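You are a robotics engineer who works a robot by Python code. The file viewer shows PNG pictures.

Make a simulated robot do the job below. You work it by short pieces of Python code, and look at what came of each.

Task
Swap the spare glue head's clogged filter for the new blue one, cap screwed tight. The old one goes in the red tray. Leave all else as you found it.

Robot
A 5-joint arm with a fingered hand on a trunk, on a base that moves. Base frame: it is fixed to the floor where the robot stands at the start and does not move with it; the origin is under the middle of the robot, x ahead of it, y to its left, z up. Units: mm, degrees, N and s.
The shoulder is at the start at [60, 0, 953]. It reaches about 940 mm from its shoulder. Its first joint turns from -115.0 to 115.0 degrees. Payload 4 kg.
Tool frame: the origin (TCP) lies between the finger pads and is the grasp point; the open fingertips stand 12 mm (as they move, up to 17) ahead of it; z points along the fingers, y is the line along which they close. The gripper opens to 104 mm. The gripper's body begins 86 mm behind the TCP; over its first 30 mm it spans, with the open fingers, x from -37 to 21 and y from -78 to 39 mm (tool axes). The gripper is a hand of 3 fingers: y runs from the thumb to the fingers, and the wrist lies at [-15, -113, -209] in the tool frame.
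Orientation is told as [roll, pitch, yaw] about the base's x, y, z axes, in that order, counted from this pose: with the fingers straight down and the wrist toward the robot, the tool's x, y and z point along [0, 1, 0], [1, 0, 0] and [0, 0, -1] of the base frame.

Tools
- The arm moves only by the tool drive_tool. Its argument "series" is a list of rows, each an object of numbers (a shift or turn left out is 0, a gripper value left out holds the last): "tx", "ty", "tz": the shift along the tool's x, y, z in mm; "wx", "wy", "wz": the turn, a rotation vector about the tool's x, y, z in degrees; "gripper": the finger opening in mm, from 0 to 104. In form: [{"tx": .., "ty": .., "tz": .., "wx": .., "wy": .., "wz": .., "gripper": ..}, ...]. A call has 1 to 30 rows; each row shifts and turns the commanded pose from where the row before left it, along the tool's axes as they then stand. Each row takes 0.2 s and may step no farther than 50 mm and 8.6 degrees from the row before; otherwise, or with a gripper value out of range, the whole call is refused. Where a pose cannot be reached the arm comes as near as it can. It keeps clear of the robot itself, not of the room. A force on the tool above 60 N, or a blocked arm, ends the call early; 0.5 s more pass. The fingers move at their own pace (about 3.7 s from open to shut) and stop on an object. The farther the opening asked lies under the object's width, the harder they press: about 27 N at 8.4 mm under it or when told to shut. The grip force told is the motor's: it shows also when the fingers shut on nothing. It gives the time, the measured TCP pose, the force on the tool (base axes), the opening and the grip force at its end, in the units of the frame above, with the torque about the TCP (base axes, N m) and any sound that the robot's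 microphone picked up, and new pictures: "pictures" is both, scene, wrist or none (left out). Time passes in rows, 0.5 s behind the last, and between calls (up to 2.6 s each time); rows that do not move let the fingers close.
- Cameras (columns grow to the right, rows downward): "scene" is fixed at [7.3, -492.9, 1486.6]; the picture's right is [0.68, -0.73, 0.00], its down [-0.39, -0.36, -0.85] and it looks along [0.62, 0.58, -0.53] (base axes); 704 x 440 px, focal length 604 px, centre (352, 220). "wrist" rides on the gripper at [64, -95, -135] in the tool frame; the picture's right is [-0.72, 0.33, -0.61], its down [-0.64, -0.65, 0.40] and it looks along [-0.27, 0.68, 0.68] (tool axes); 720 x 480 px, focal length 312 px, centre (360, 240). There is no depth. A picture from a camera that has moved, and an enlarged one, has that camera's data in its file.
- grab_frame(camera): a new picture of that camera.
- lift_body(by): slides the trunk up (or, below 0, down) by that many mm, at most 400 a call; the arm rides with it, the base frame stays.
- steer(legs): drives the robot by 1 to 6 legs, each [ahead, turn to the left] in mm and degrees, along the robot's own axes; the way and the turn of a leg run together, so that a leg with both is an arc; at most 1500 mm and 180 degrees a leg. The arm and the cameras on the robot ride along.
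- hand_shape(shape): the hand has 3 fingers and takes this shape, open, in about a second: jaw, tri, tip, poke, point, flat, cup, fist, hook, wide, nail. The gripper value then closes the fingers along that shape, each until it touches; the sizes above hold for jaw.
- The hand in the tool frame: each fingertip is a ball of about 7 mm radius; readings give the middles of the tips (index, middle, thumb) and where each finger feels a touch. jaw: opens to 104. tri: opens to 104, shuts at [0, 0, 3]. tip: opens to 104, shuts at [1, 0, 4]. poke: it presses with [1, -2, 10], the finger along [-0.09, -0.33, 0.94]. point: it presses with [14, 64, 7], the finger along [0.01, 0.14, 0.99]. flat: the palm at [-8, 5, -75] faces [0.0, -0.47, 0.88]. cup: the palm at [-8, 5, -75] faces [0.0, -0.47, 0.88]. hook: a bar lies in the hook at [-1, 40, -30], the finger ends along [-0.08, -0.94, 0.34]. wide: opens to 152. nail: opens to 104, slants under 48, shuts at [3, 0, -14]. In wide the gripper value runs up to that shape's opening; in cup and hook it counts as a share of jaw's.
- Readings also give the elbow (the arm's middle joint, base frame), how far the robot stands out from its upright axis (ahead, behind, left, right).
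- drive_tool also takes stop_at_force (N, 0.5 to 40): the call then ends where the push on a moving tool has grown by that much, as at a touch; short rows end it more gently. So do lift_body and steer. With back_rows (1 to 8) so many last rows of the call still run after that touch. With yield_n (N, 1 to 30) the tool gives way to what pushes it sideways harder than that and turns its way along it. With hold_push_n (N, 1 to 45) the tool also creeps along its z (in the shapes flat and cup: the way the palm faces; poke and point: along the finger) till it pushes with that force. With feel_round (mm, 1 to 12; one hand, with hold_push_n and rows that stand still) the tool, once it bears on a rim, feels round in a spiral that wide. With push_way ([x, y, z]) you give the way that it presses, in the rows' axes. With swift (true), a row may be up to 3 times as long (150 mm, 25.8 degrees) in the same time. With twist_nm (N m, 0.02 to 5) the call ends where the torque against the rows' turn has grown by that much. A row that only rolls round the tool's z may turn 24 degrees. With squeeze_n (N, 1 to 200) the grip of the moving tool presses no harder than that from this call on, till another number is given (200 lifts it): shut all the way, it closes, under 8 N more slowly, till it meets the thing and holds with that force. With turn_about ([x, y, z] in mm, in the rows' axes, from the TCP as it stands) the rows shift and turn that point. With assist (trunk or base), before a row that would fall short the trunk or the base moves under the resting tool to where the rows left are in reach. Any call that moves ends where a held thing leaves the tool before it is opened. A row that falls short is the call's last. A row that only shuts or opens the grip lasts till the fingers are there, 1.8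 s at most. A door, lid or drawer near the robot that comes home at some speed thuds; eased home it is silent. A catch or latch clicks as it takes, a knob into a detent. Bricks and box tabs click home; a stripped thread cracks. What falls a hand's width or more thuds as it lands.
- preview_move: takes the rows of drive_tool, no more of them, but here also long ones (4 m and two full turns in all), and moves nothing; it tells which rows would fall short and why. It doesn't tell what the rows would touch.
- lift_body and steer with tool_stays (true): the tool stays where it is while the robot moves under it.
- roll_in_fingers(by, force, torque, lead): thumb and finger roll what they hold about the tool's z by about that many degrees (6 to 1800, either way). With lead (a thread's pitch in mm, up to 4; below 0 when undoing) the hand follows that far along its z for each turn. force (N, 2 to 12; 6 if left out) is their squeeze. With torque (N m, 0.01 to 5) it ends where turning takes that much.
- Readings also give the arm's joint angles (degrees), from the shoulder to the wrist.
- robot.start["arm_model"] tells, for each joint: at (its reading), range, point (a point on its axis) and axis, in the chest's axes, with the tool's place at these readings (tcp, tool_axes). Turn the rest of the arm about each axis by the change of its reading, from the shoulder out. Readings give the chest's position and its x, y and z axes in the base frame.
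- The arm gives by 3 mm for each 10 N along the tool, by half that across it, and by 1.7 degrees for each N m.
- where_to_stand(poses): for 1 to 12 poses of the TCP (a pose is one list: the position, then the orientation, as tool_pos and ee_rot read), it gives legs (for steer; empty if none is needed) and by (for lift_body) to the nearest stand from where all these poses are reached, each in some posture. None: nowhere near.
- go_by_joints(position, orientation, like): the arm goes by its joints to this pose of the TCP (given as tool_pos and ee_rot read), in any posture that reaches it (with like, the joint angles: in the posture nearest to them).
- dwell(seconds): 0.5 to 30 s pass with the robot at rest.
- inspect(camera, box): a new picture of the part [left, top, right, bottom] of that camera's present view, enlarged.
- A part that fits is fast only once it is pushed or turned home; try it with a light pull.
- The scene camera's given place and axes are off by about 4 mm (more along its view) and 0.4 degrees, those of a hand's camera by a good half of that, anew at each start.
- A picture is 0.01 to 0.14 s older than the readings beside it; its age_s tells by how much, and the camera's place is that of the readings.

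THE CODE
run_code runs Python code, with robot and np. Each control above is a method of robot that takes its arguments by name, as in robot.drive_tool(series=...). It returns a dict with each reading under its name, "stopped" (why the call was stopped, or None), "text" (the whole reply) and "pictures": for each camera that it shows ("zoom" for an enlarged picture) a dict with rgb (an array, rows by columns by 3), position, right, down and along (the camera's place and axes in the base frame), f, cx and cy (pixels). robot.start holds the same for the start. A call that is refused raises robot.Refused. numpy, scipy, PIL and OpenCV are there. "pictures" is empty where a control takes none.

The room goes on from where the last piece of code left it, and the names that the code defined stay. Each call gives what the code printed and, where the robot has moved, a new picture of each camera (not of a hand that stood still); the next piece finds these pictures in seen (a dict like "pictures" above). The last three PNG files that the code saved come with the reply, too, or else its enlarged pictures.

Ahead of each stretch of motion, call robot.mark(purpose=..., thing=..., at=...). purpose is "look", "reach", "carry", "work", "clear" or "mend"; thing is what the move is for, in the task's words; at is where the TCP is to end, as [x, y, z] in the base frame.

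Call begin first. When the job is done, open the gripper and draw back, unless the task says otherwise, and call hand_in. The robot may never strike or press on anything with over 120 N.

Request:
begin()

```text
The code runs in /workdir/runs/start0.
clock: 0.0
tool_pos: [271.7, 587.2, 1019.3]
ee_rot: [0.0, -0.1, 68.8]
contact_force: [-0.4, 0.0, -0.1]
wrist_torque: [0.02, 0.03, -0.01]
width: 103.4
grip_force: 0.1
shape: jaw
fingertips: [[5.1, 58.0, 3.3], [-11.2, 59.5, 4.5], [0.0, -59.2, 2.3]]
joint angles: [-68.7, 20.6, 0.0, 80.0, 0.0, 42.4, -0.1]
elbow: [117.2, 143.2, 1258.7]
trunk travel left (down, up): [-466.0, 524.0]
robot x, y, heading: [-0.1, 2.2, 0.0]
stands out: [319.0, 286.0, 657.0, 326.0]
chest position: [-0.2, 0.5, 953.7]
chest axes: [[1.0, 0.0, 0.0], [0.0, 1.0, -0.0002], [0.0, 0.0002, 1.0]]
at 0 s; pictures: scene, wrist
```

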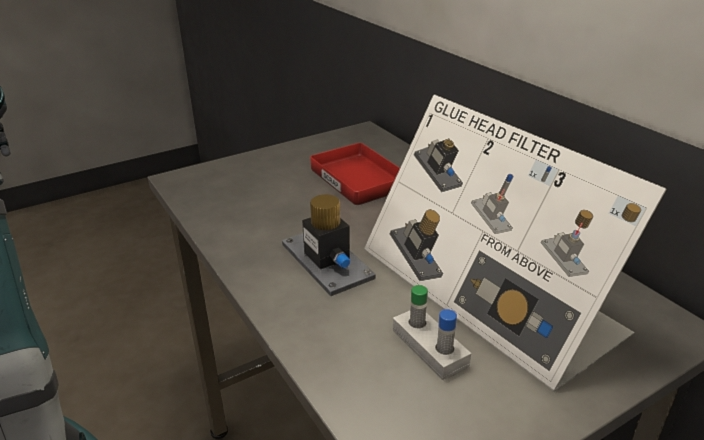

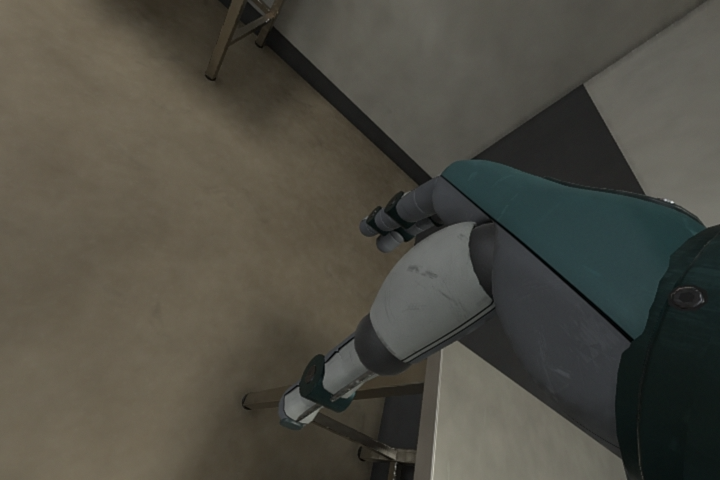

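```python
from PIL import Image
import json
print({k:v for k,v in robot.start.items() if k not in('pictures',)})
p=robot.start['pictures']['scene']; print({k:v for k,v in p.items() if k!='rgb'})
p=robot.start['pictures']['wrist']; print({k:v for k,v in p.items() if k!='rgb'})
for i,b in enumerate([[360,85,680,395],[270,180,390,300],[380,275,490,385]]):
    r=robot.inspect(camera='scene',box=b)
    z=r['pictures']['zoom']; print({k:v for k,v in z.items() if k!='rgb'}, z['rgb'].shape)
    Image.fromarray(z['rgb']).save(f'z{i}.png')
```

```text
{'stopped': None, 'text': 'clock: 0.0\ntool_pos: [271.7, 587.2, 1019.3]\nee_rot: [0.0, -0.1, 68.8]\ncontact_force: [-0.4, 0.0, -0.1]\nwrist_torque: [0.02, 0.03, -0.01]\nwidth: 103.4\ngrip_force: 0.1\nshape: jaw\nfingertips: [[5.1, 58.0, 3.3], [-11.2, 59.5, 4.5], [0.0, -59.2, 2.3]]\njoint angles: [-68.7, 20.6, 0.0, 80.0, 0.0, 42.4, -0.1]\nelbow: [117.2, 143.2, 1258.7]\ntrunk travel left (down, up): [-466.0, 524.0]\nrobot x, y, heading: [-0.1, 2.2, 0.0]\nstands out: [319.0, 286.0, 657.0, 326.0]\nchest position: [-0.2, 0.5, 953.7]\nchest axes: [[1.0, 0.0, 0.0], [0.0, 1.0, -0.0002], [0.0, 0.0002, 1.0]]', 'clock': 0.0, 'tool_pos': [271.7, 587.2, 1019.3], 'ee_rot': [0.0, -0.1, 68.8], 'contact_force': [-0.4, 0.0, -0.1], 'wrist_torque': [0.02, 0.03, -0.01], 'width': 103.4, 'grip_force': 0.1, 'shape': 'jaw', 'fingertips': [[5.1, 58.0, 3.3], [-11.2, 59.5, 4.5], [0.0, -59.2, 2.3]], 'joint angles': [-68.7, 20.6, 0.0, 80.0, 0.0, 42.4, -0.1], 'elbow': [117.2, 143.2, 1258.7], 'trunk travel left (down, up)': [-466.0, 524.0], 'robot x, y, heading': [-0.1, 2.2, 0.0], 'stands out': [319.0, 286.0, 657.0, 326.0], 'chest position': [-0.2, 0.5, 953.7], 'chest axes': [[1.0, 0.0, 0.0], [0.0, 1.0, -0.0002], [0.0, 0.0002, 1.0]], 'arm_model': {'at': [-68.69, 20.61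, 0.0, 80.01, 0.0, 42.38, -0.05], 'range': [[-112.0, 112.0], [-18.0, 155.0], [0.0, 0.0], [2.0, 147.0], [0.0, 0.0], [-115.0, 115.0], [-172.0, 172.0]], 'point': [[60.0, -0.2, -99.9], [60.0, -0.2, 0.1], [73.0, 33.1, 95.4], [116.1, 143.6, 304.6], [159.1, 253.9, 320.4], [245.3, 474.7, 276.0], [260.6, 514.0, 220.1]], 'axis': [[0.0, 0.0002, -1.0], [-0.9316, 0.3634, 0.0001], [0.0, 0.0, 0.0], [-0.9316, 0.3634, 0.0001], [0.0, 0.0, 0.0], [-0.9316, 0.3634, 0.0001], [0.2187, 0.5609, -0.7985]], 'slides': [False, False, False, False, False, False, False], 'tcp': [272.5, 586.0, 66.8], 'tool_axes': [[-0.9319, 0.3627, -0.0005], [0.3627, 0.9319, 0.0002], [0.0005, 0.0, -1.0]]}}
{'position': array([   7.3, -492.9, 1486.6]), 'right': array([ 0.6818, -0.7315,  0.    ]), 'down': array([-0.3857, -0.3595, -0.8497]), 'along': array([ 0.6216,  0.5793, -0.5272]), 'f': 604.4, 'cx': 352.0, 'cy': 220.0, 'age_s': 0.111}
{'position': array([ 177.4,  522.8, 1154.7]), 'right': array([0.7882, 0.0429, 0.614 ]), 'down': array([ 0.3608, -0.8405, -0.4044]), 'along': array([ 0.4986,  0.5402, -0.6778]), 'f': 311.8, 'cx': 360.0, 'cy': 240.0, 'age_s': 0.024}
{'position': array([   7.3, -492.9, 1486.6]), 'right': array([ 0.6818, -0.7315,  0.    ]), 'down': array([-0.3857, -0.3595, -0.8497]), 'along': array([ 0.6216,  0.5793, -0.5272]), 'f': 857.9, 'cx': 204.4, 'cy': 191.6, 'age_s': 0.111} (440, 704, 3)
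{'position': array([   7.3, -492.9, 1486.6]), 'right': array([ 0.6818, -0.7315,  0.    ]), 'down': array([-0.3857, -0.3595, -0.8497]), 'along': array([ 0.6216,  0.5793, -0.5272]), 'f': 2216.3, 'cx': 432.7, 'cy': 146.7, 'age_s': 0.111} (440, 704, 3)
{'position': array([   7.3, -492.9, 1486.6]), 'right': array([ 0.6818, -0.7315,  0.    ]), 'down': array([-0.3857, -0.3595, -0.8497]), 'along': array([ 0.6216,  0.5793, -0.5272]), 'f': 2417.8, 'cx': 20.0, 'cy': -220.0, 'age_s': 0.111} (440, 704, 3)
at 0 s; pictures: z0.png, z1.png, z2.png
```

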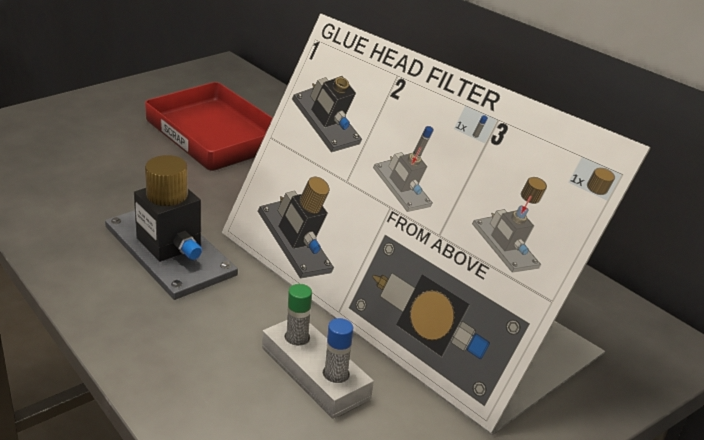

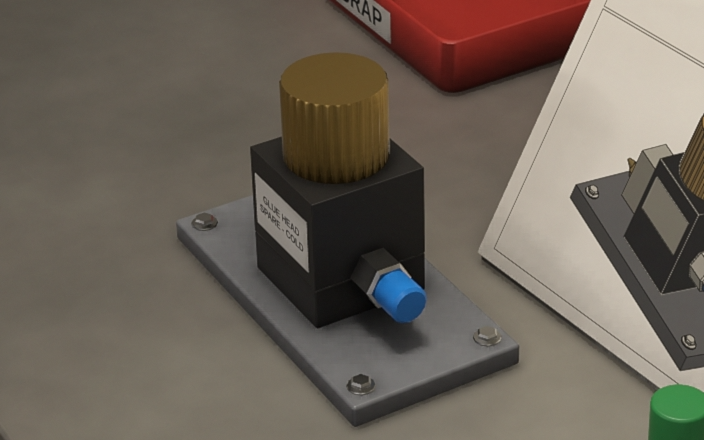

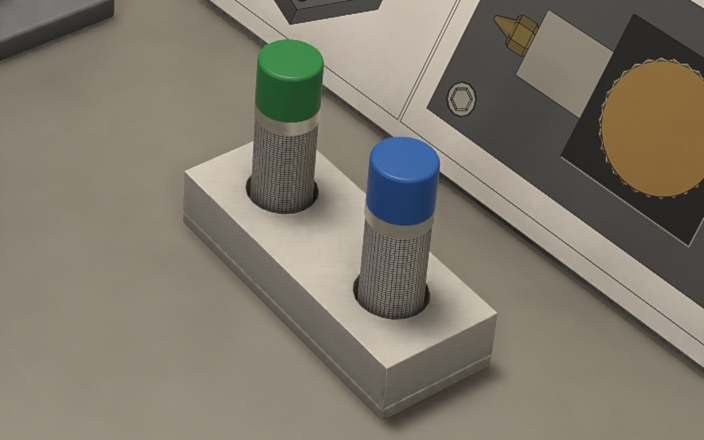

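```python
for i,b in enumerate([[395,115,495,205],[460,150,570,245],[530,185,655,290]]):
    r=robot.inspect(camera='scene',box=b)
    z=r['pictures']['zoom']
    Image.fromarray(z['rgb']).save(f'z{i}.png')
```

```text
at 0 s; pictures: z0.png, z1.png, z2.png
```

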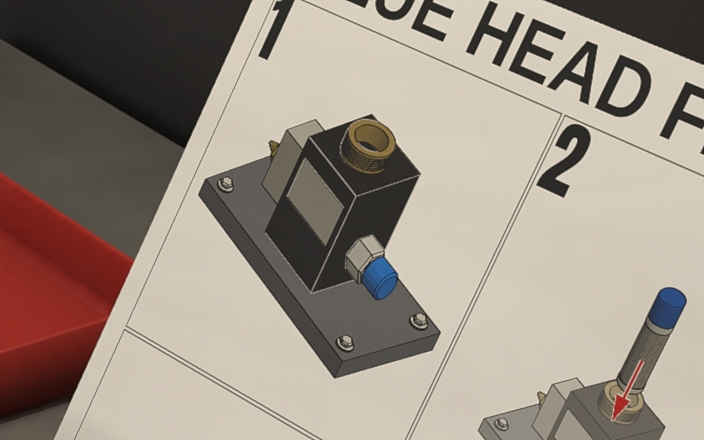

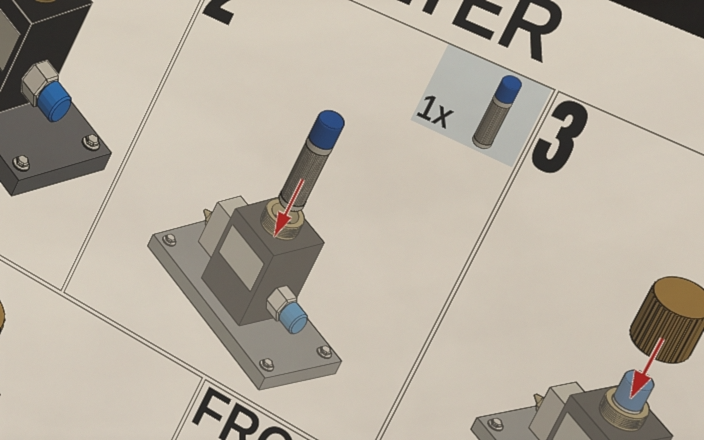

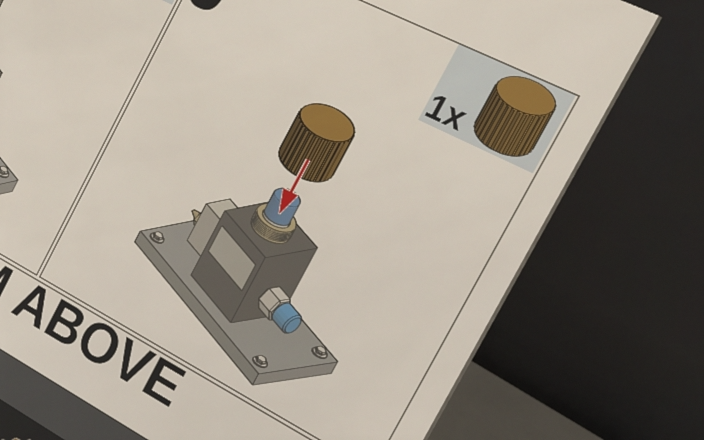

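```python
import cv2
from scipy.spatial.transform import Rotation as Rot
def cam(p): return {k:(np.array(p[k],float) if k in('position','right','down','along') else p[k]) for k in ('position','right','down','along','f','cx','cy')}
def ray(c,u,v):
    d=c['along']+c['right']*(u-c['cx'])/c['f']+c['down']*(v-c['cy'])/c['f']; return d/np.linalg.norm(d)
def onz(c,u,v,z):
    d=ray(c,u,v); return c['position']+d*(z-c['position'][2])/d[2]
def proj(c,P):
    d=np.asarray(P,float)-c['position']; w=d@c['along']
    return np.stack([c['cx']+c['f']*(d@c['right'])/w, c['cy']+c['f']*(d@c['down'])/w],-1)
def tri(obs):
    A=np.zeros((3,3));b=np.zeros(3)
    for c,u,v in obs:
        d=ray(c,u,v);M=np.eye(3)-np.outer(d,d);A+=M;b+=M@c['position']
    P=np.linalg.solve(A,b)
    return P,[float(np.linalg.norm(np.cross(P-c['position'],ray(c,u,v)))) for c,u,v in obs]
Z={}
def zoom(name,camera,box):
    z=robot.inspect(camera=camera,box=box)['pictures']['zoom']
    Z[name]=dict(cam(z),rgb=z['rgb'])
    Image.fromarray(z['rgb']).save(name+'.png'); return Z[name]
S=cam(robot.start['pictures']['scene']);W0=cam(robot.start['pictures']['wrist'])
np.set_printoptions(precision=2,suppress=True)
zoom('a','wrist',[340,320,580,480]);zoom('b','scene',[120,150,248,230]);zoom('c','scene',[140,330,316,440])
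```

```text
at 0 s; pictures: a.png, b.png, c.png
```

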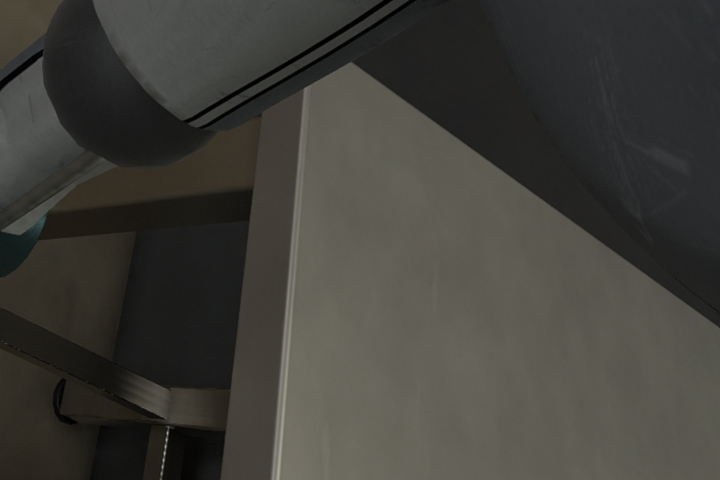

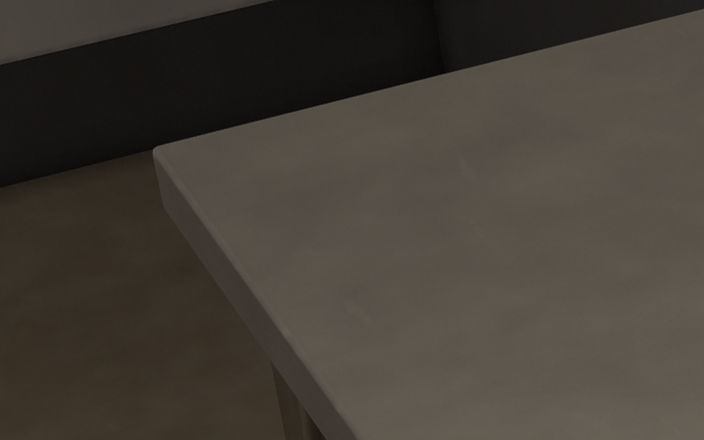

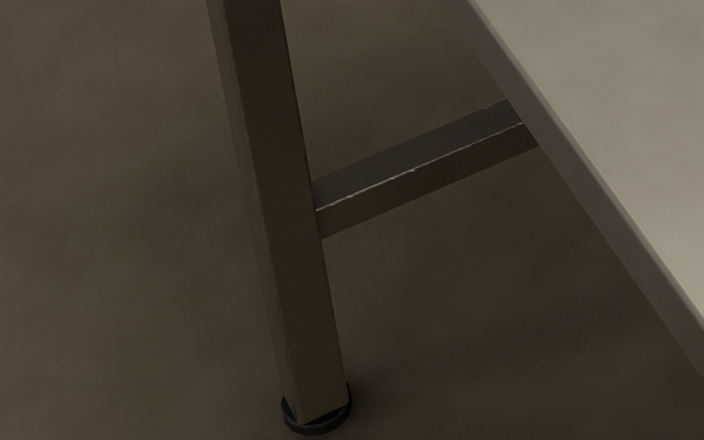

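```python
for z in [700,750,800,850,900,950]:
    print(z,'W left',onz(Z['a'],309,92,z),onz(Z['a'],281,478,z),'back',onz(Z['a'],354,63,z),onz(Z['a'],718,326,z))
    print('   S left',onz(Z['b'],157,147,z),onz(Z['b'],703,9,z),'back',onz(S,372,121,z),onz(S,704,311,z),'front',onz(S,315,409,z))
```

```text
700 W left [755.5  697.89 700.  ] [696.06 471.7  700.  ] back [814.73 730.61 700.  ] [1355.65  580.13  700.  ]
   S left [715.22 942.88 700.  ] [1006.67  868.37  700.  ] back [1441.23  751.77  700.  ] [1160.67 -373.85  700.  ] front [462.9   14.69 700.  ]
750 W left [691.93 678.64 750.  ] [639.02 477.32 750.  ] back [744.65 707.76 750.  ] [1226.09  573.82  750.  ]
   S left [670.22 851.62 750.  ] [943.15 781.84 750.  ] back [1350.08  672.65  750.  ] [1087.36 -381.42  750.  ] front [433.94 -17.57 750.  ]
800 W left [628.36 659.38 800.  ] [581.99 482.94 800.  ] back [674.57 684.91 800.  ] [1096.52  567.52  800.  ]
   S left [625.22 760.35 800.  ] [879.62 695.31 800.  ] back [1258.93  593.53  800.  ] [1014.04 -388.99  800.  ] front [404.98 -49.84 800.  ]
850 W left [564.79 640.13 850.  ] [524.96 488.56 850.  ] back [604.48 662.06 850.  ] [966.96 561.21 850.  ]
   S left [580.22 669.09 850.  ] [816.1  608.78 850.  ] back [1167.79  514.42  850.  ] [ 940.73 -396.55  850.  ] front [376.02 -82.1  850.  ]
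900 W left [501.22 620.88 900.  ] [467.92 494.18 900.  ] back [534.4  639.21 900.  ] [837.4  554.91 900.  ]
   S left [535.22 577.82 900.  ] [752.57 522.25 900.  ] back [1076.64  435.3   900.  ] [ 867.42 -404.12  900.  ] front [ 347.06 -114.37  900.  ]
950 W left [437.65 601.62 950.  ] [410.89 499.8  950.  ] back [464.32 616.36 950.  ] [707.83 548.61 950.  ]
   S left [490.22 486.56 950.  ] [689.05 435.73 950.  ] back [985.49 356.18 950.  ] [ 794.1  -411.69  950.  ] front [ 318.1  -146.63  950.  ]
at 0 s; pictures: none, as the robot has not moved
```

```python
zoom('head','scene',[270,185,388,299]);zoom('rack','scene',[380,278,490,382]);zoom('tray','scene',[300,135,420,210])
```

```text
at 0 s; pictures: head.png, rack.png, tray.png
```

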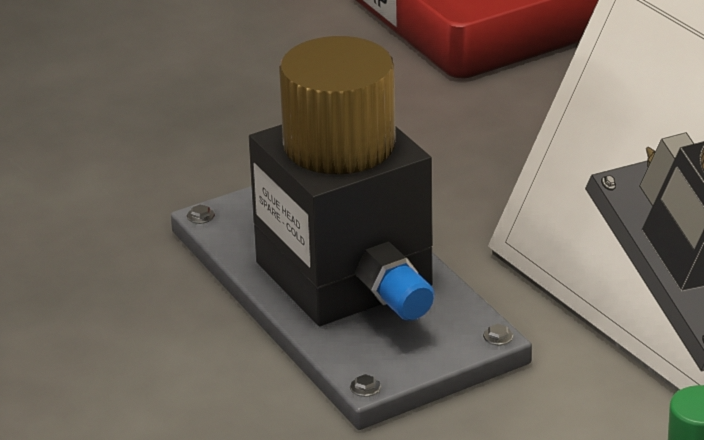

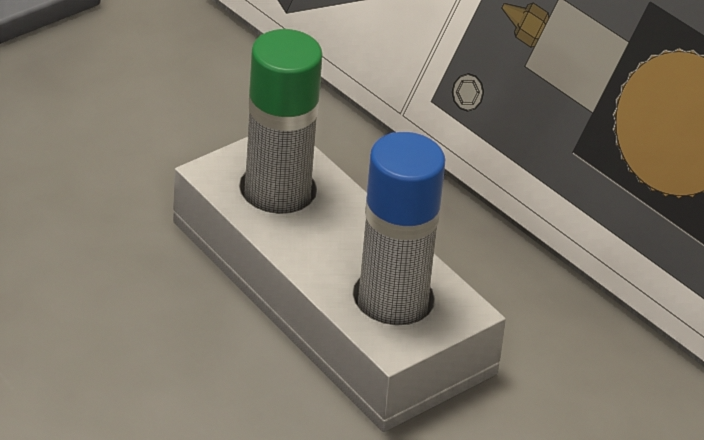

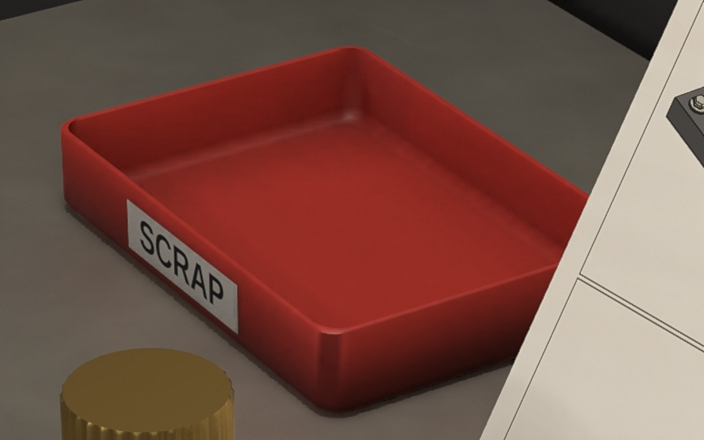

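```python
T=850
def height(c,u,v,xy):
    d=ray(c,u,v);t=((np.array(xy[:2])-c['position'][:2])@d[:2])/(d[:2]@d[:2]);return (c['position']+d*t)
H=Z['head']
a=onz(H,360,430,T);b=onz(H,531,363,T);c_=onz(H,172,231,T)
print('plate',a,b,c_,np.linalg.norm(a-b),np.linalg.norm(a-c_),height(H,360,411,a))
zp=height(H,360,411,a)[2]
a=onz(H,321,324,zp);c_=onz(H,257,263,zp);print('block',a,c_,np.linalg.norm(a-c_),height(H,315,196,a),height(H,250,135,c_))
zb=height(H,315,196,a)[2]
q=[onz(H,*uv,zb) for uv in [(315,196),(250,135),(431,155)]];print(q,np.linalg.norm(q[0]-q[1]),np.linalg.norm(q[0]-q[2]))
C=(q[1]+q[2])/2;print('C',C,'cap top',height(H,337,64,C))
zt=height(H,337,64,C)[2];print('dia',np.linalg.norm(onz(H,280,66,zt)-onz(H,394,62,zt)))
K=Z['rack']
a=onz(K,386,429,T);b=onz(K,498,374,T);c_=onz(K,174,220,T);print('rack',a,b,c_,np.linalg.norm(a-b),np.linalg.norm(a-c_),height(K,389,376,a))
zr=height(K,389,376,a)[2]
B=onz(K,394,297,zr);G=onz(K,278,188,zr);print(B,G,height(K,408,155,B),height(K,287,50,G))
zt=height(K,408,155,B)[2]
print('dia',np.linalg.norm(onz(K,371,153,zt)-onz(K,445,158,zt)),'hole',np.linalg.norm(onz(K,353,295,zr)-onz(K,435,299,zr)), 'blue bottom', height(K,403,201,B))
Y=Z['tray']
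a=onz(Y,332,414,T);print('tray',a,height(Y,330,332,a));zt=height(Y,330,332,a)[2]
print([onz(Y,*uv,zt) for uv in [(330,335),(58,125),(353,44),(560,264),(590,195)]])
print('card',onz(S,366,249,T),onz(S,555,390,T),onz(S,633,332,T))
a=onz(S,555,390,T);b=onz(S,633,332,T);n=np.cross(b-a,[0,0,1]);n/=np.linalg.norm(n)
for uv,P in [((666,188),a),((434,95),onz(S,366,249,T))]:
    d=ray(S,*uv);print(S['position']+d*((P-S['position'])@n)/(d@n))
```

```text
plate [558.25  68.05 850.  ] [643.98  45.31 850.  ] [604.33 241.86 850.  ] 88.6897646044536 179.8185448100924 [558.39  67.91 860.37]
block [590.82 124.66 860.37] [604.01 180.74 860.37] 57.60419327819386 [590.28 125.17 929.36] [603.83 180.9  930.85]
[array([590.28, 125.17, 929.36]), array([605.43, 182.7 , 929.36]), array([648.99, 111.11, 929.36])] 59.491063384570474 60.36574099155011
C [627.21 146.91 929.36] cap top [626.99 147.12 971.44]
dia 50.20620990733104
rack [ 534.85 -175.73  850.  ] [ 581.14 -188.93  850.  ] [565.24 -59.37 850.  ] 48.13520261253163 120.2559727027821 [ 534.37 -174.93  874.14]
[ 565.39 -154.75  874.14] [582.29 -92.25 874.14] [ 565.13 -154.31  936.71] [582.02 -91.86 936.51]
dia 23.887433888832547 hole 27.576375812309585 blue bottom [ 565.13 -154.32  916.94]
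tray [806.01 238.43 850.  ] [805.44 239.05 883.2 ]
[array([803.86, 237.59, 883.2 ]), array([854.84, 428.29, 883.2 ]), array([988.71, 395.09, 883.2 ]), array([899.19, 212.42, 883.2 ]), array([949.26, 239.15, 883.2 ])]
card [700.97 118.07 850.  ] [ 623.89 -299.73  850.  ] [ 813.55 -332.42  850.  ]
[ 772.18 -325.29 1116.37]
[ 846.3    93.02 1115.15]
at 0 s; pictures: none, as the robot has not moved
```

```python
R0=np.array([[0,1,0],[1,0,0],[0,0,-1.]]).T
def Rof(rpy): return Rot.from_euler('xyz',rpy,degrees=True).as_matrix()@R0
SH=np.array([60.,0.])
def yaw_at(P):
    d=np.array(P[:2])-SH;return np.degrees(np.arctan2(d[1],d[0])-np.arcsin(15/np.linalg.norm(d)))
def Rat(P,tilt=0): return Rof([0,-tilt,yaw_at(P)])
last=robot.start
LOG=[]
def show(r):
    global last
    last=r;LOG.append(r)
    print(r['text'] if r.get('stopped') is None else 'STOPPED '+str(r['stopped'])+'\n'+r['text']);return r
def brief(r):
    global last
    last=r;LOG.append(r)
    skip=('elbow','trunk','robot x','stands','chest','shape')
    print(' | '.join(l for l in r['text'].split('\n') if not l.startswith(skip)), '| stopped:',r.get('stopped'));return r
def rows_from(poses,P=None,R=None):
    P=np.array(last['tool_pos'],float) if P is None else P
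    R=Rof(last['ee_rot']) if R is None else R
    rows=[]
    for Pn,Rn,g in poses:
        t=R.T@(Pn-P);w=Rot.from_matrix(R.T@Rn).as_rotvec(degrees=True)
        row=dict(zip(['tx','ty','tz','wx','wy','wz'],[round(float(x),3) for x in [*t,*w]]))
        if g is not None: row['gripper']=float(g)
        rows.append(row);P,R=Pn,Rn
    return rows
def path(wps,vmax=40,acc=14,rad=30,grip=None,vend=3,tilt0=None):
    # wps: [x,y,z,(tilt)] ; rounded corners, eased speed
    t0=-last['ee_rot'][1] if tilt0 is None else tilt0
    pts=[np.array([*last['tool_pos'],t0],float)]+[np.array(list(w)+[0]*(4-len(w)),float) for w in wps]
    dense=[pts[0]]
    for i in range(1,len(pts)):
        if i<len(pts)-1:
            a,b,c=pts[i-1],pts[i],pts[i+1];la=np.linalg.norm((b-a)[:3]);lb=np.linalg.norm((c-b)[:3])
            rr=rad[i-1] if hasattr(rad,'__len__') else rad
            p=b+(a-b)*min(rr/la,0.5 if i>1 else 1);q=b+(c-b)*min(rr/lb,0.5 if i<len(pts)-2 else 1)
            dense+=list(np.linspace(dense[-1],p,60)[1:])
            dense+=[(1-s)**2*p+2*s*(1-s)*b+s*s*q for s in np.linspace(0,1,40)[1:]]
        else: dense+=list(np.linspace(dense[-1],pts[i],60)[1:])
    D=np.array(dense);dd=np.diff(D,axis=0);ds=np.sqrt((dd[:,:3]**2).sum(1)+(dd[:,3]*5)**2)+1e-9;s=np.r_[0,np.cumsum(ds)];L=s[-1]
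    n=1
    while True:
        k=np.arange(n);v=np.minimum(vmax,np.minimum(acc*(k+0.6),vend+acc*(n-1-k)*0.8))
        if v.sum()>=L:break
        n+=1
    sk=np.cumsum(v)*L/v.sum()
    Q=np.stack([np.interp(sk,s,D[:,j]) for j in range(4)],1)
    return [(q[:3],Rat(q[:3],q[3]),grip) for q in Q]
CAP=np.array([627,147,971.])
ps=path([[CAP[0],CAP[1],1019]],grip=80)
rows=rows_from(ps);print(len(rows))
print(robot.preview_move(series=rows)['text'])
for P,t in [((880,305,925),30),((870,300,925),25),((870,300,925),35),((565,-154,927),0),((520,50,875),0)]:
    print(P,t,robot.preview_move(series=rows_from([(np.array(P,float),Rat(P,t),None)]))['text'])
```

```text
18
every row is in reach
fingertips at the last pose, as now bent (base frame): [[682.0, 164.0, 1017.0], [687.0, 148.0, 1016.0], [570.0, 132.0, 1018.0]]
(880, 305, 925) 30 every row is in reach
fingertips at the last pose, as now bent (base frame): [[927.0, 326.0, 952.0], [934.0, 310.0, 952.0], [833.0, 286.0, 894.0]]
(870, 300, 925) 25 every row is in reach
fingertips at the last pose, as now bent (base frame): [[919.0, 322.0, 947.0], [926.0, 306.0, 947.0], [821.0, 281.0, 899.0]]
(870, 300, 925) 35 every row is in reach
fingertips at the last pose, as now bent (base frame): [[915.0, 320.0, 956.0], [922.0, 304.0, 956.0], [826.0, 282.0, 890.0]]
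(565, -154, 927) 0 would fall short: row 1 (row 1: the arm can't take that pose from this posture; short by 718.0 mm and 80.0 degrees; another posture of the arm reaches the last pose; with assist the robot looks for a place from which the rows are in reach)
fingertips at the last pose, as now bent (base frame): [[622.0, -168.0, 925.0], [617.0, -185.0, 924.0], [509.0, -137.0, 926.0]]
(520, 50, 875) 0 would fall short: row 1 (row 1: the arm can't take that pose from this posture; short by 514.0 mm and 56.0 degrees; another posture of the arm reaches the last pose; with assist the robot looks for a place from which the rows are in reach)
fingertips at the last pose, as now bent (base frame): [[578.0, 59.0, 873.0], [580.0, 42.0, 872.0], [461.0, 44.0, 874.0]]
at 0 s; pictures: scene, wrist
```

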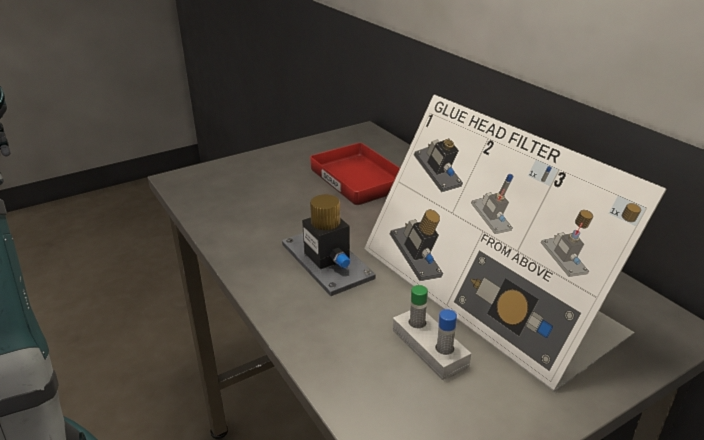

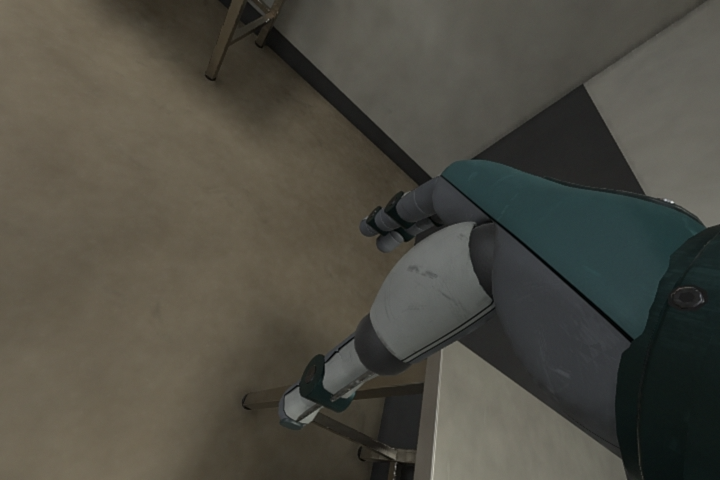

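```python
robot.mark(purpose='reach',thing='glue head cap',at=[627,147,1015])
brief(robot.hand_shape(shape='tip'))
r=show(robot.drive_tool(series=rows_from(path([[627,147,1015]],grip=76)),pictures='both'))
```

```text
clock: 0.9 | tool_pos: [271.7, 587.2, 1019.3] | ee_rot: [0.0, -0.1, 68.8] | contact_force: [0.7, -0.5, 0.1] | wrist_torque: [-0.03, -0.02, 0.01] | width: 98.6 | grip_force: 0.1 | fingertips: [[1.0, 59.0, 1.9], [-8.8, -2.8, -42.5], [0.0, -59.2, 2.3]] | joint angles: [-68.7, 20.6, 0.0, 80.0, 0.0, 42.4, -0.1] | stopped: None
clock: 5.0
tool_pos: [627.8, 145.1, 1017.1]
ee_rot: [-0.3, 0.1, 13.3]
contact_force: [-0.3, 0.2, 0.7]
wrist_torque: [-0.02, 0.02, 0.0]
width: 74.7
grip_force: 0.1
shape: tip
fingertips: [[0.3, 45.0, 3.9], [-8.3, -3.1, -47.9], [-0.1, -46.7, 3.3]]
joint angles: [-12.9, 14.2, 0.0, 89.3, 0.0, 39.6, -0.4]
elbow: [175.9, 29.9, 1274.2]
joints allow a turn about the tool's z of: [0.0, 0.0]
trunk travel left (down, up): [-466.0, 524.0]
robot x, y, heading: [-0.1, 2.2, 0.0]
stands out: [684.0, 286.0, 326.0, 326.0]
chest position: [-0.2, 0.4, 953.7]
chest axes: [[1.0, 0.0, -0.0001], [0.0, 1.0, -0.0001], [0.0001, 0.0001, 1.0]]
at 5 s; pictures: scene, wrist
```

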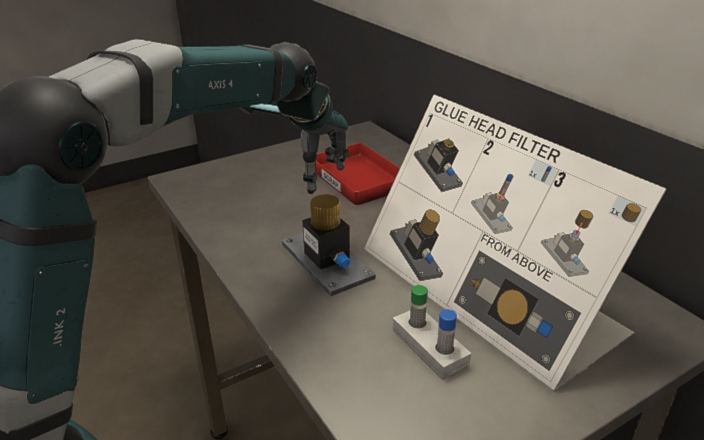

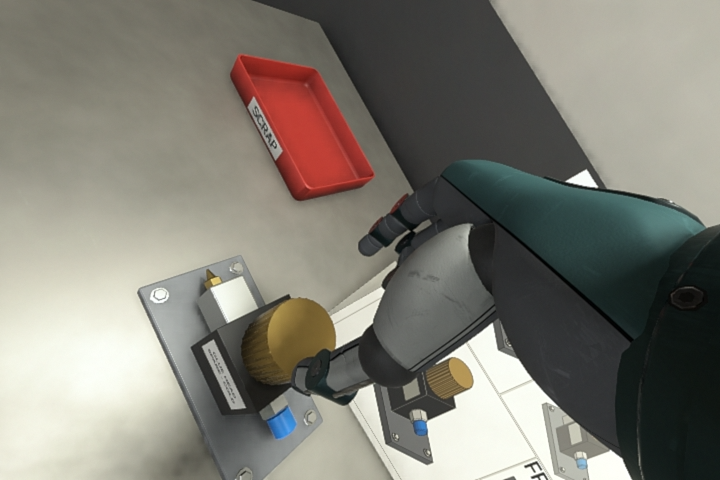

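```python
W1=cam(seen['wrist']);P1=np.array(last['tool_pos']);Rt1=Rof(last['ee_rot']);F1=np.array(last['fingertips'])
zoom('w1cap','wrist',[200,280,380,400]);zoom('w1head','wrist',[90,230,450,470+10]);zoom('s1','scene',[280,140,380,240])
for f in F1: print(proj(Z['s1'],P1+Rt1@f),proj(Z['w1head'],P1+Rt1@f))
```

```text
[393.47 129.  ] [552.17  37.62]
[344.43  59.17] [656.76 114.76]
[266.   226.98] [438.57 297.4 ]
at 5 s; pictures: w1cap.png, w1head.png, s1.png
```

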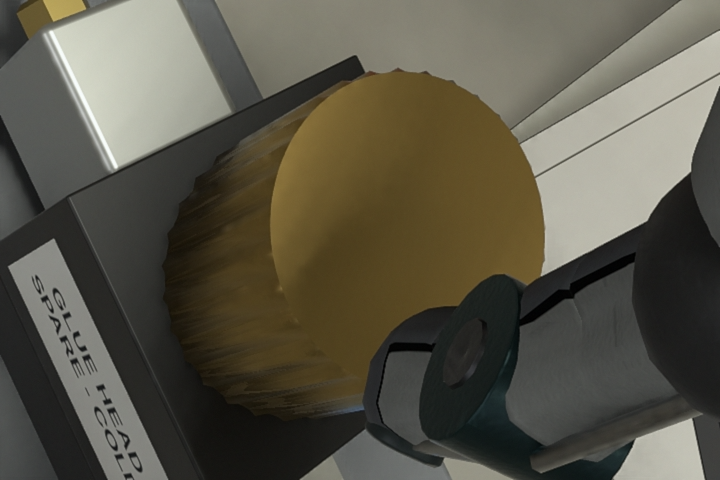

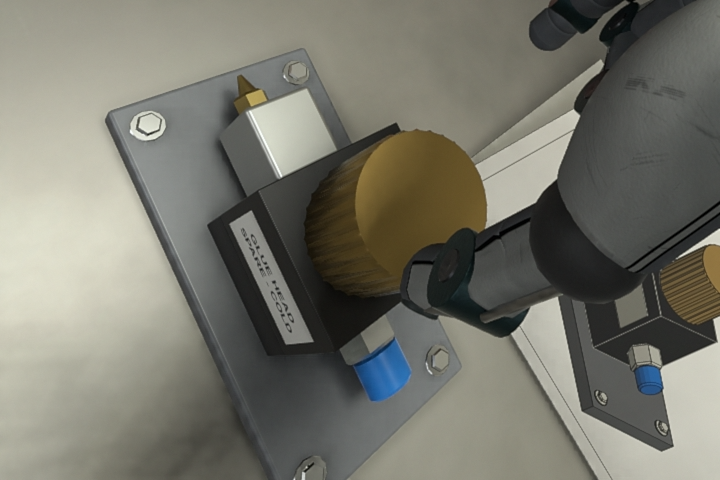

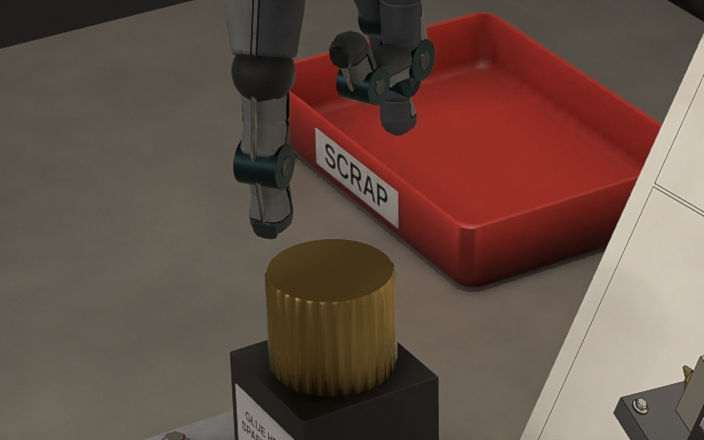

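```python
def overlay(name,circles=[],pts=[],out=None,scale=1):
    im=Z[name]['rgb'].copy()
    im=np.clip((im/255.)**0.7*255,0,255).astype(np.uint8)
    for pl in circles:
        cv2.polylines(im,[np.round((np.array(pl)-0.5)*16).astype(np.int32)],True,(0,255,255),1,cv2.LINE_AA,4)
    for p in pts: cv2.drawMarker(im,(int(p[0]),int(p[1])),(255,0,255),cv2.MARKER_CROSS,8,1)
    Image.fromarray(im).save((out or name)+'.png')
def ball(c,P,r=7):
    d=P-c['position'];d/=np.linalg.norm(d);a=np.cross(d,[0,0,1.]);a/=np.linalg.norm(a);b=np.cross(d,a);t=np.linspace(0,2*np.pi,40)[:,None]
    return proj(c,P+r*(a*np.cos(t)+b*np.sin(t)))
def ring(c,P,r):
    t=np.linspace(0,2*np.pi,60);return proj(c,np.array(P)+r*np.stack([np.cos(t),np.sin(t),0*t],1))
zoom('s1f','scene',[290,140,370,200]);zoom('w1i','wrist',[330,210,420,270]);zoom('w1t','wrist',[275,345,365,405])
for n in ['s1f','w1i','w1t']:
    overlay(n,[ball(Z[n],P1+Rt1@f) for f in F1]);print(n,Z[n]['f'],[proj(Z[n],P1+Rt1@f) for f in F1])
```

```text
s1f 4432.6 [array([421.08, 215.04]), array([339.35,  98.66]), array([208.64, 378.34])]
w1i 2494.6 [array([320.7 , 316.75]), array([756.5 , 638.16]), array([-152.61, 1399.19])]
w1t 2494.6 [array([ 760.7 , -763.25]), array([1196.5 , -441.84]), array([287.39, 319.19])]
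at 5 s; pictures: s1f.png, w1i.png, w1t.png
```

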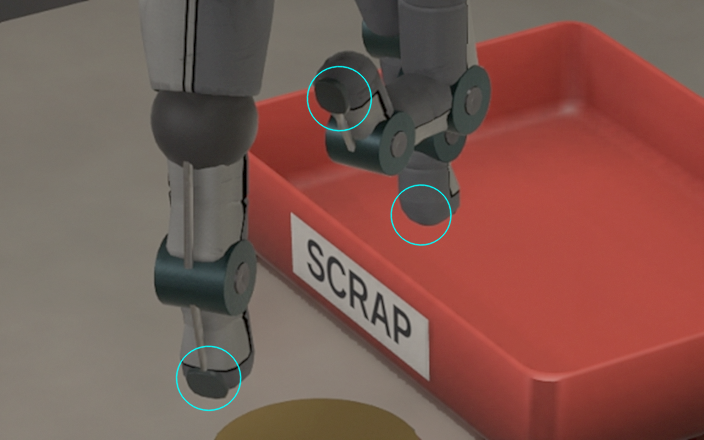

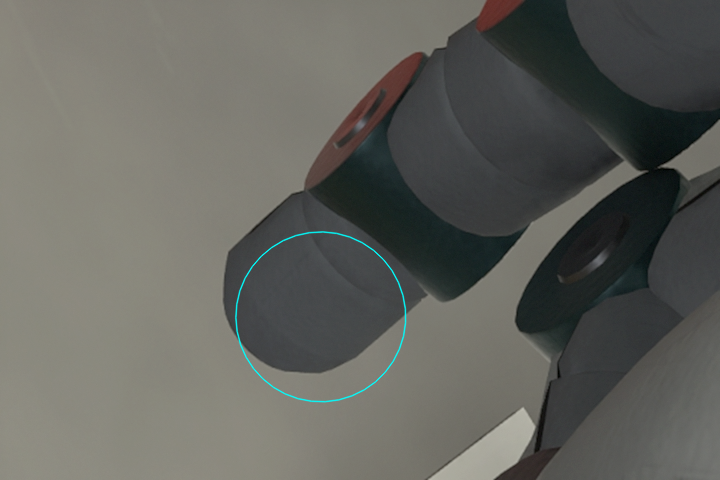

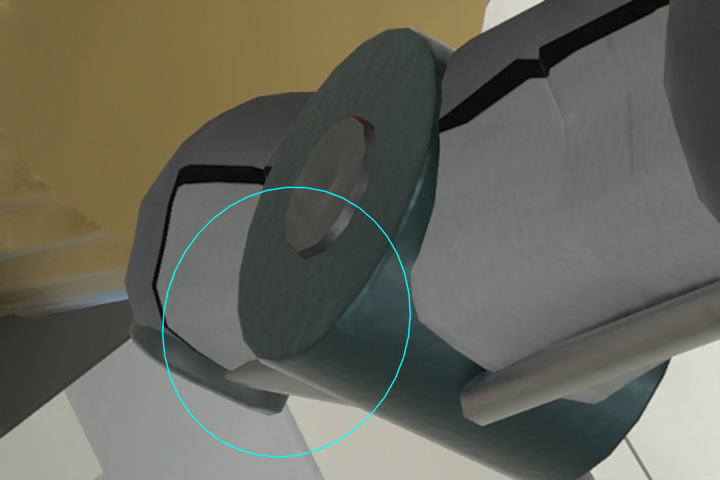

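```python
from scipy.optimize import least_squares
def corr(c,d):
    B=np.stack([c['right'],c['down'],c['along']],1)
    B2=B@Rot.from_rotvec(d[3:6],degrees=True).as_matrix()
    return dict(c,position=c['position']+B@d[:3],right=B2[:,0],down=B2[:,1],along=B2[:,2])
def isS(c): return np.linalg.norm(c['position']-S['position'])<1
Z['W1']=W1;Z['S']=S
known=[('s1f',(430,196),P1+Rt1@F1[0],.8),('s1f',(214,364),P1+Rt1@F1[2],.8),('s1f',(345,83),P1+Rt1@F1[1],1.),
       ('w1i',(307,290),P1+Rt1@F1[0],.6),('w1t',(250,275),P1+Rt1@F1[2],.8)]
points={'blkFL':[('head',(250,135)),('w1head',(208,226))],'blkFR':[('head',(315,196))],
        'boltFL':[('head',(201,211)),('w1head',(150,125))],'boltBR':[('head',(498,331)),('w1head',(440,360))],
        'plFL':[('head',(171,213)),('w1head',(108,112))],'plBR':[('head',(531,346)),('w1head',(462,368))],
        }
points['blkFL']=[('head',(250,135)),('w1cap',(70,197))]
points['blkFLb']=[('head',(257,263)),('w1head',(208,226))]
points['blkFRb']=[('head',(321,324)),('w1head',(268,355))]
del points['blkFR']
circles={'cap':[('w1cap',[(271,220),(280,165),(305,115),(345,84),(400,72),(470,92),(515,138),(544,220),(280,285)]),
                ('head',[(280.5,66),(337,37.5),(393,62),(337,91),(300,44.5),(375,43.5),(300,85),(375,83)])]}
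init={'cap':[627,147,971,25]}
def solve(verbose=True):
    global dS,dW,OBJ
    pn=list(points);cn=list(circles)
    x0=np.r_[np.zeros(12),np.concatenate([tri([(Z[n],*uv) for n,uv in points[k]])[0] for k in pn]),np.concatenate([init[k] for k in cn])]
    def res(x,lab=False):
        out=[];L=[]
        cc={}
        def C(n):
            if n not in cc: cc[n]=corr(Z[n],x[:6] if isS(Z[n]) else x[6:12])
            return cc[n]
        out+=list(x[:6]/[3,3,5,.3,.3,.3])+list(x[6:12]/[1.7,1.7,2.5,.17,.17,.17]);L+=['prior']*12
        def pr(n,uv,P,s):
            c=C(n);return list((proj(c,P)-uv)*((P-c['position'])@c['along'])/c['f']/s)
        for n,uv,P,s in known: out+=pr(n,uv,P,s);L+=[n]*2
        for i,k in enumerate(pn):
            for n,uv in points[k]: out+=pr(n,uv,x[12+3*i:15+3*i],.6);L+=[k]*2
        o=12+3*len(pn)
        for i,k in enumerate(cn):
            q=x[o+4*i:o+4*i+4]
            for n,uvs in circles[k]:
                for uv in uvs: out.append((np.linalg.norm(onz(C(n),*uv,q[2])[:2]-q[:2])-q[3])/.6);L.append(k)
        return (np.array(out),L) if lab else np.array(out)
    s=least_squares(res,x0);x=s.x;dS=x[:6];dW=x[6:12];sd=np.sqrt(np.diag(np.linalg.inv(s.jac.T@s.jac)))
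    OBJ={k:x[12+3*i:15+3*i] for i,k in enumerate(pn)};o=12+3*len(pn);OBJ.update({k:x[o+4*i:o+4*i+4] for i,k in enumerate(cn)})
    if verbose:
        print('dS',dS,'dW',dW);r,L=res(x,True)
        for k in OBJ: print(k,OBJ[k],'rms %.2f'%np.sqrt(np.mean([a*a for a,l in zip(r,L) if l==k])), sd[o+4*cn.index(k):o+4*cn.index(k)+4] if k in cn else '')
        print('known',r[12:12+2*len(known)])
def CC(n):
    c=Z[n] if isinstance(n,str) else n
    return corr(c,dS if isS(c) else dW)
solve()
```

```text
dS [-0.87  1.68  1.5  -0.12 -0.07  0.29] dW [ 1.35  2.11 -0.    0.    0.02 -0.13]
blkFL [595.9  175.11 932.81] rms 0.15 
boltFL [603.97 222.29 866.61] rms 0.25 
boltBR [628.18  55.11 866.29] rms 0.32 
plFL [597.08 236.5  862.4 ] rms 0.16 
plBR [634.82  41.15 861.7 ] rms 0.06 
blkFLb [595.46 174.7  863.39] rms 0.23 
blkFRb [580.37 118.43 864.39] rms 0.79 
cap [616.59 139.24 974.92  23.78] rms 0.59 [0.68 0.52 0.74 0.2 ]
known [-0.58  0.63  0.64 -0.46  0.17 -0.34 -0.52  0.19  0.73  0.46]
at 5 s; pictures: none, as the robot has not moved
```

```python
q=OBJ['cap']
overlay('w1cap',[ring(CC('w1cap'),q[:3],q[3]),ring(CC('w1cap'),[q[0],q[1],q[2]-40],q[3])])
zoom('card1','scene',[430,128,470,153]);zoom('card3','scene',[550,205,614,245])
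```

```text
at 5 s; pictures: w1cap.png, card1.png, card3.png
```

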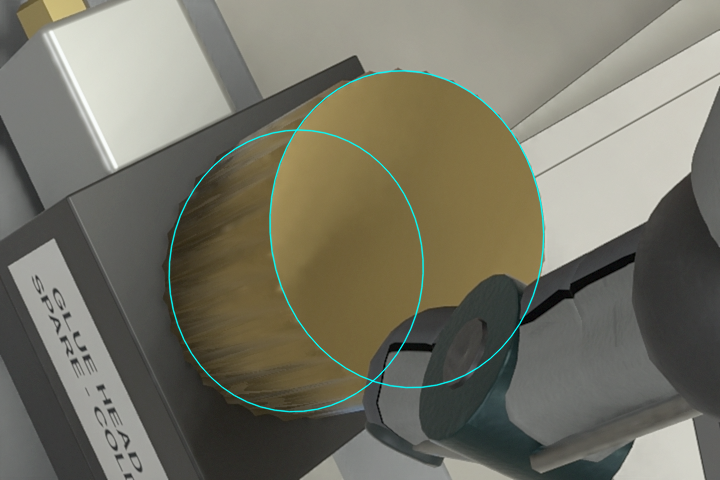

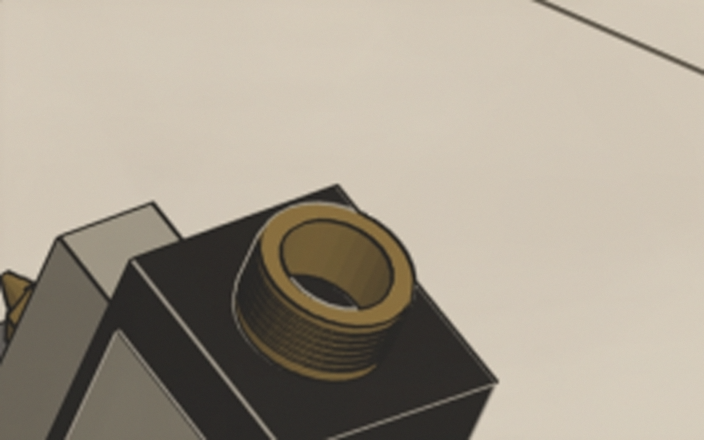

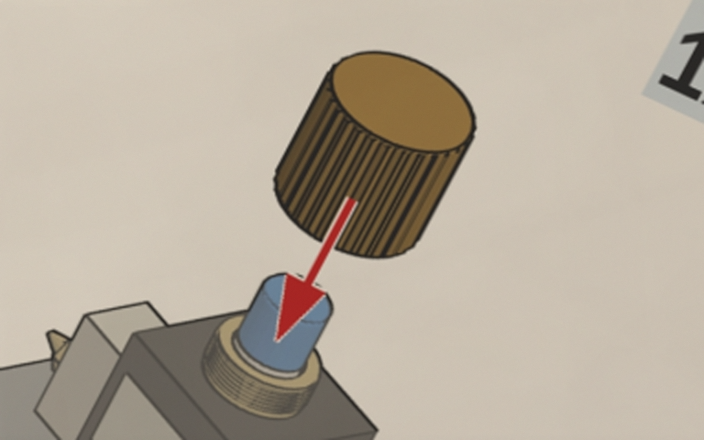

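```python
CAP=OBJ['cap'][:3].copy()
tgt=[CAP[0]+0.4,CAP[1],964]
robot.mark(purpose='reach',thing='glue head cap',at=tgt)
r=brief(robot.drive_tool(series=rows_from(path([[tgt[0],tgt[1],995],tgt],vmax=14,acc=7,rad=12,grip=64)),pictures='both'))
zoom('w2','wrist',[240,220,420,400]);zoom('s2','scene',[280,165,380,255])
```

```text
clock: 6.7 | tool_pos: [615.6, 141.1, 963.3] | ee_rot: [0.2, -0.2, 12.4] | contact_force: [0.4, -0.1, 0.4] | wrist_torque: [0.01, 0.01, -0.01] | width: 62.9 | grip_force: 0.1 | fingertips: [[-0.4, 38.9, 4.4], [-8.9, -3.6, -46.5], [0.6, -40.1, 2.8]] | joint angles: [-12.6, 13.8, 0.0, 98.8, 0.0, 30.2, 0.3] | joints allow a turn about the tool's z of: [0.0, 0.0] | stopped: None
at 7 s; pictures: scene, wrist, w2.png, s2.png
```

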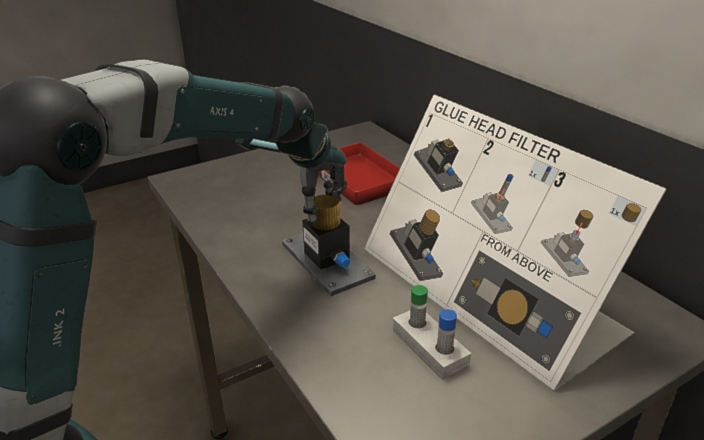

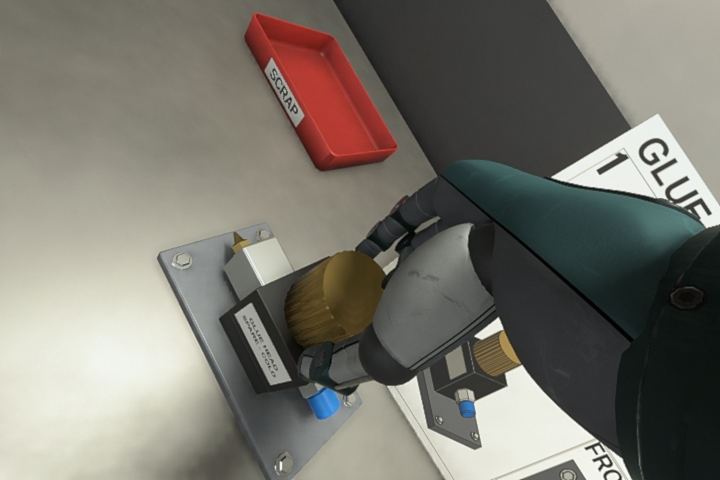

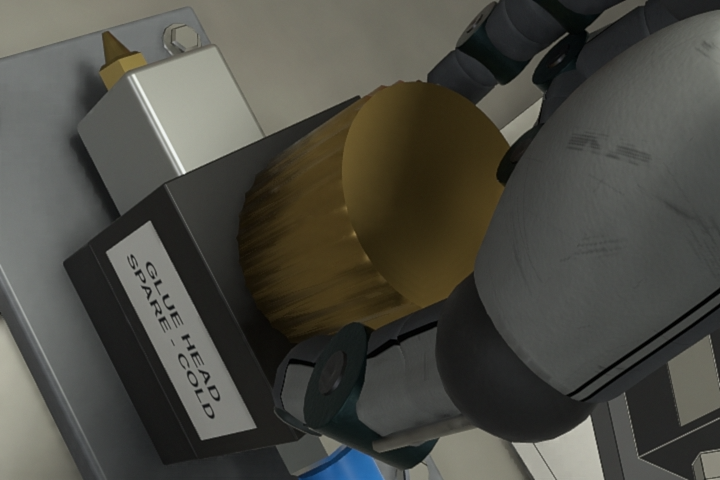

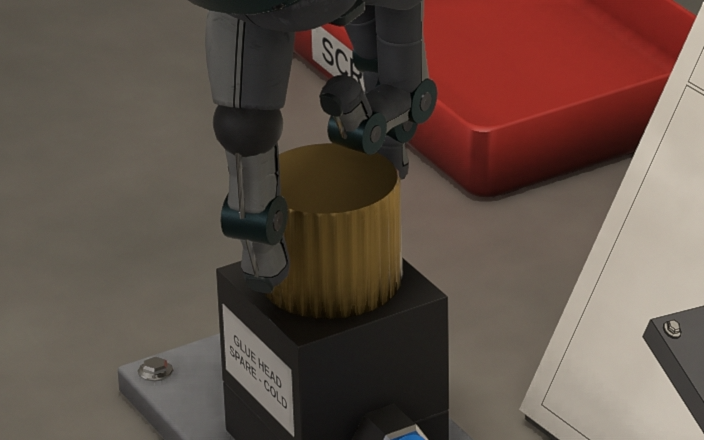

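```python
def fitc(c,uvs,z,r=None):
    P=np.array([onz(c,*uv,z)[:2] for uv in uvs])
    f=lambda x:np.linalg.norm(P-x[:2],axis=1)-(x[2] if r is None else r)
    s=least_squares(f,[*P.mean(0),20] if r is None else [*P.mean(0)]);return s.x,np.std(s.fun)
def fitz(c,uvs,r,x0):
    f=lambda x:np.array([np.linalg.norm(onz(c,*uv,x[2])[:2]-x[:2])-r for uv in uvs])
    s=least_squares(f,x0);return s.x,np.std(s.fun)
uv2=[(342,172),(348,128),(370,95),(410,82),(455,92),(490,120),(355,236),(385,280),(415,302),(505,143)]
print(fitc(CC('w2'),uv2,974.9),fitz(CC('w2'),uv2,23.7,CAP))
print(fitc(CC('w1cap'),circles['cap'][0][1],974.9))
print(onz(CC('w2'),166,184,932.8),OBJ['blkFL'],onz(CC('w2'),64,263,863.4),OBJ['blkFLb'])
P2=np.array(last['tool_pos']);Rt2=Rof(last['ee_rot']);print(Rt2.T@(CAP-P2))
q=OBJ['cap']
overlay('w2',[ring(CC('w2'),q[:3],q[3]),ring(CC('w2'),[q[0],q[1],q[2]-41],q[3])]+[ball(CC('w2'),P2+Rt2@np.array(f)) for f in last['fingertips']])
overlay('s2',[ring(CC('s2'),q[:3],q[3]),ring(CC('s2'),[q[0],q[1],q[2]-41],q[3])]+[ball(CC('s2'),P2+Rt2@np.array(f)) for f in last['fingertips']])
print(seen['wrist']['position'],last['pictures']['wrist']['position'],Z['w2']['position'],W1['position'],Z['w1cap']['position'],LOG[1]['pictures']['wrist']['position'])
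```

```text
(array([617.72, 139.7 ,  23.79]), np.float64(0.1995237558119536)) (array([617.29, 139.86, 975.38]), np.float64(0.19874552787724423))
(array([616.58, 139.18,  23.84]), np.float64(0.17178188756644733))
[596.98 175.43 932.8 ] [595.9  175.11 932.81] [596.72 175.28 863.4 ] [595.46 174.7  863.39]
[ -1.99   0.61 -11.62]
[ 510.7  182.4 1098.2] [ 510.7  182.4 1098.2] [ 510.7  182.4 1098.2] [ 522.   187.2 1151.1] [ 522.   187.2 1151.1] [ 522.   187.2 1151.1]
at 7 s; pictures: w2.png, s2.png
```

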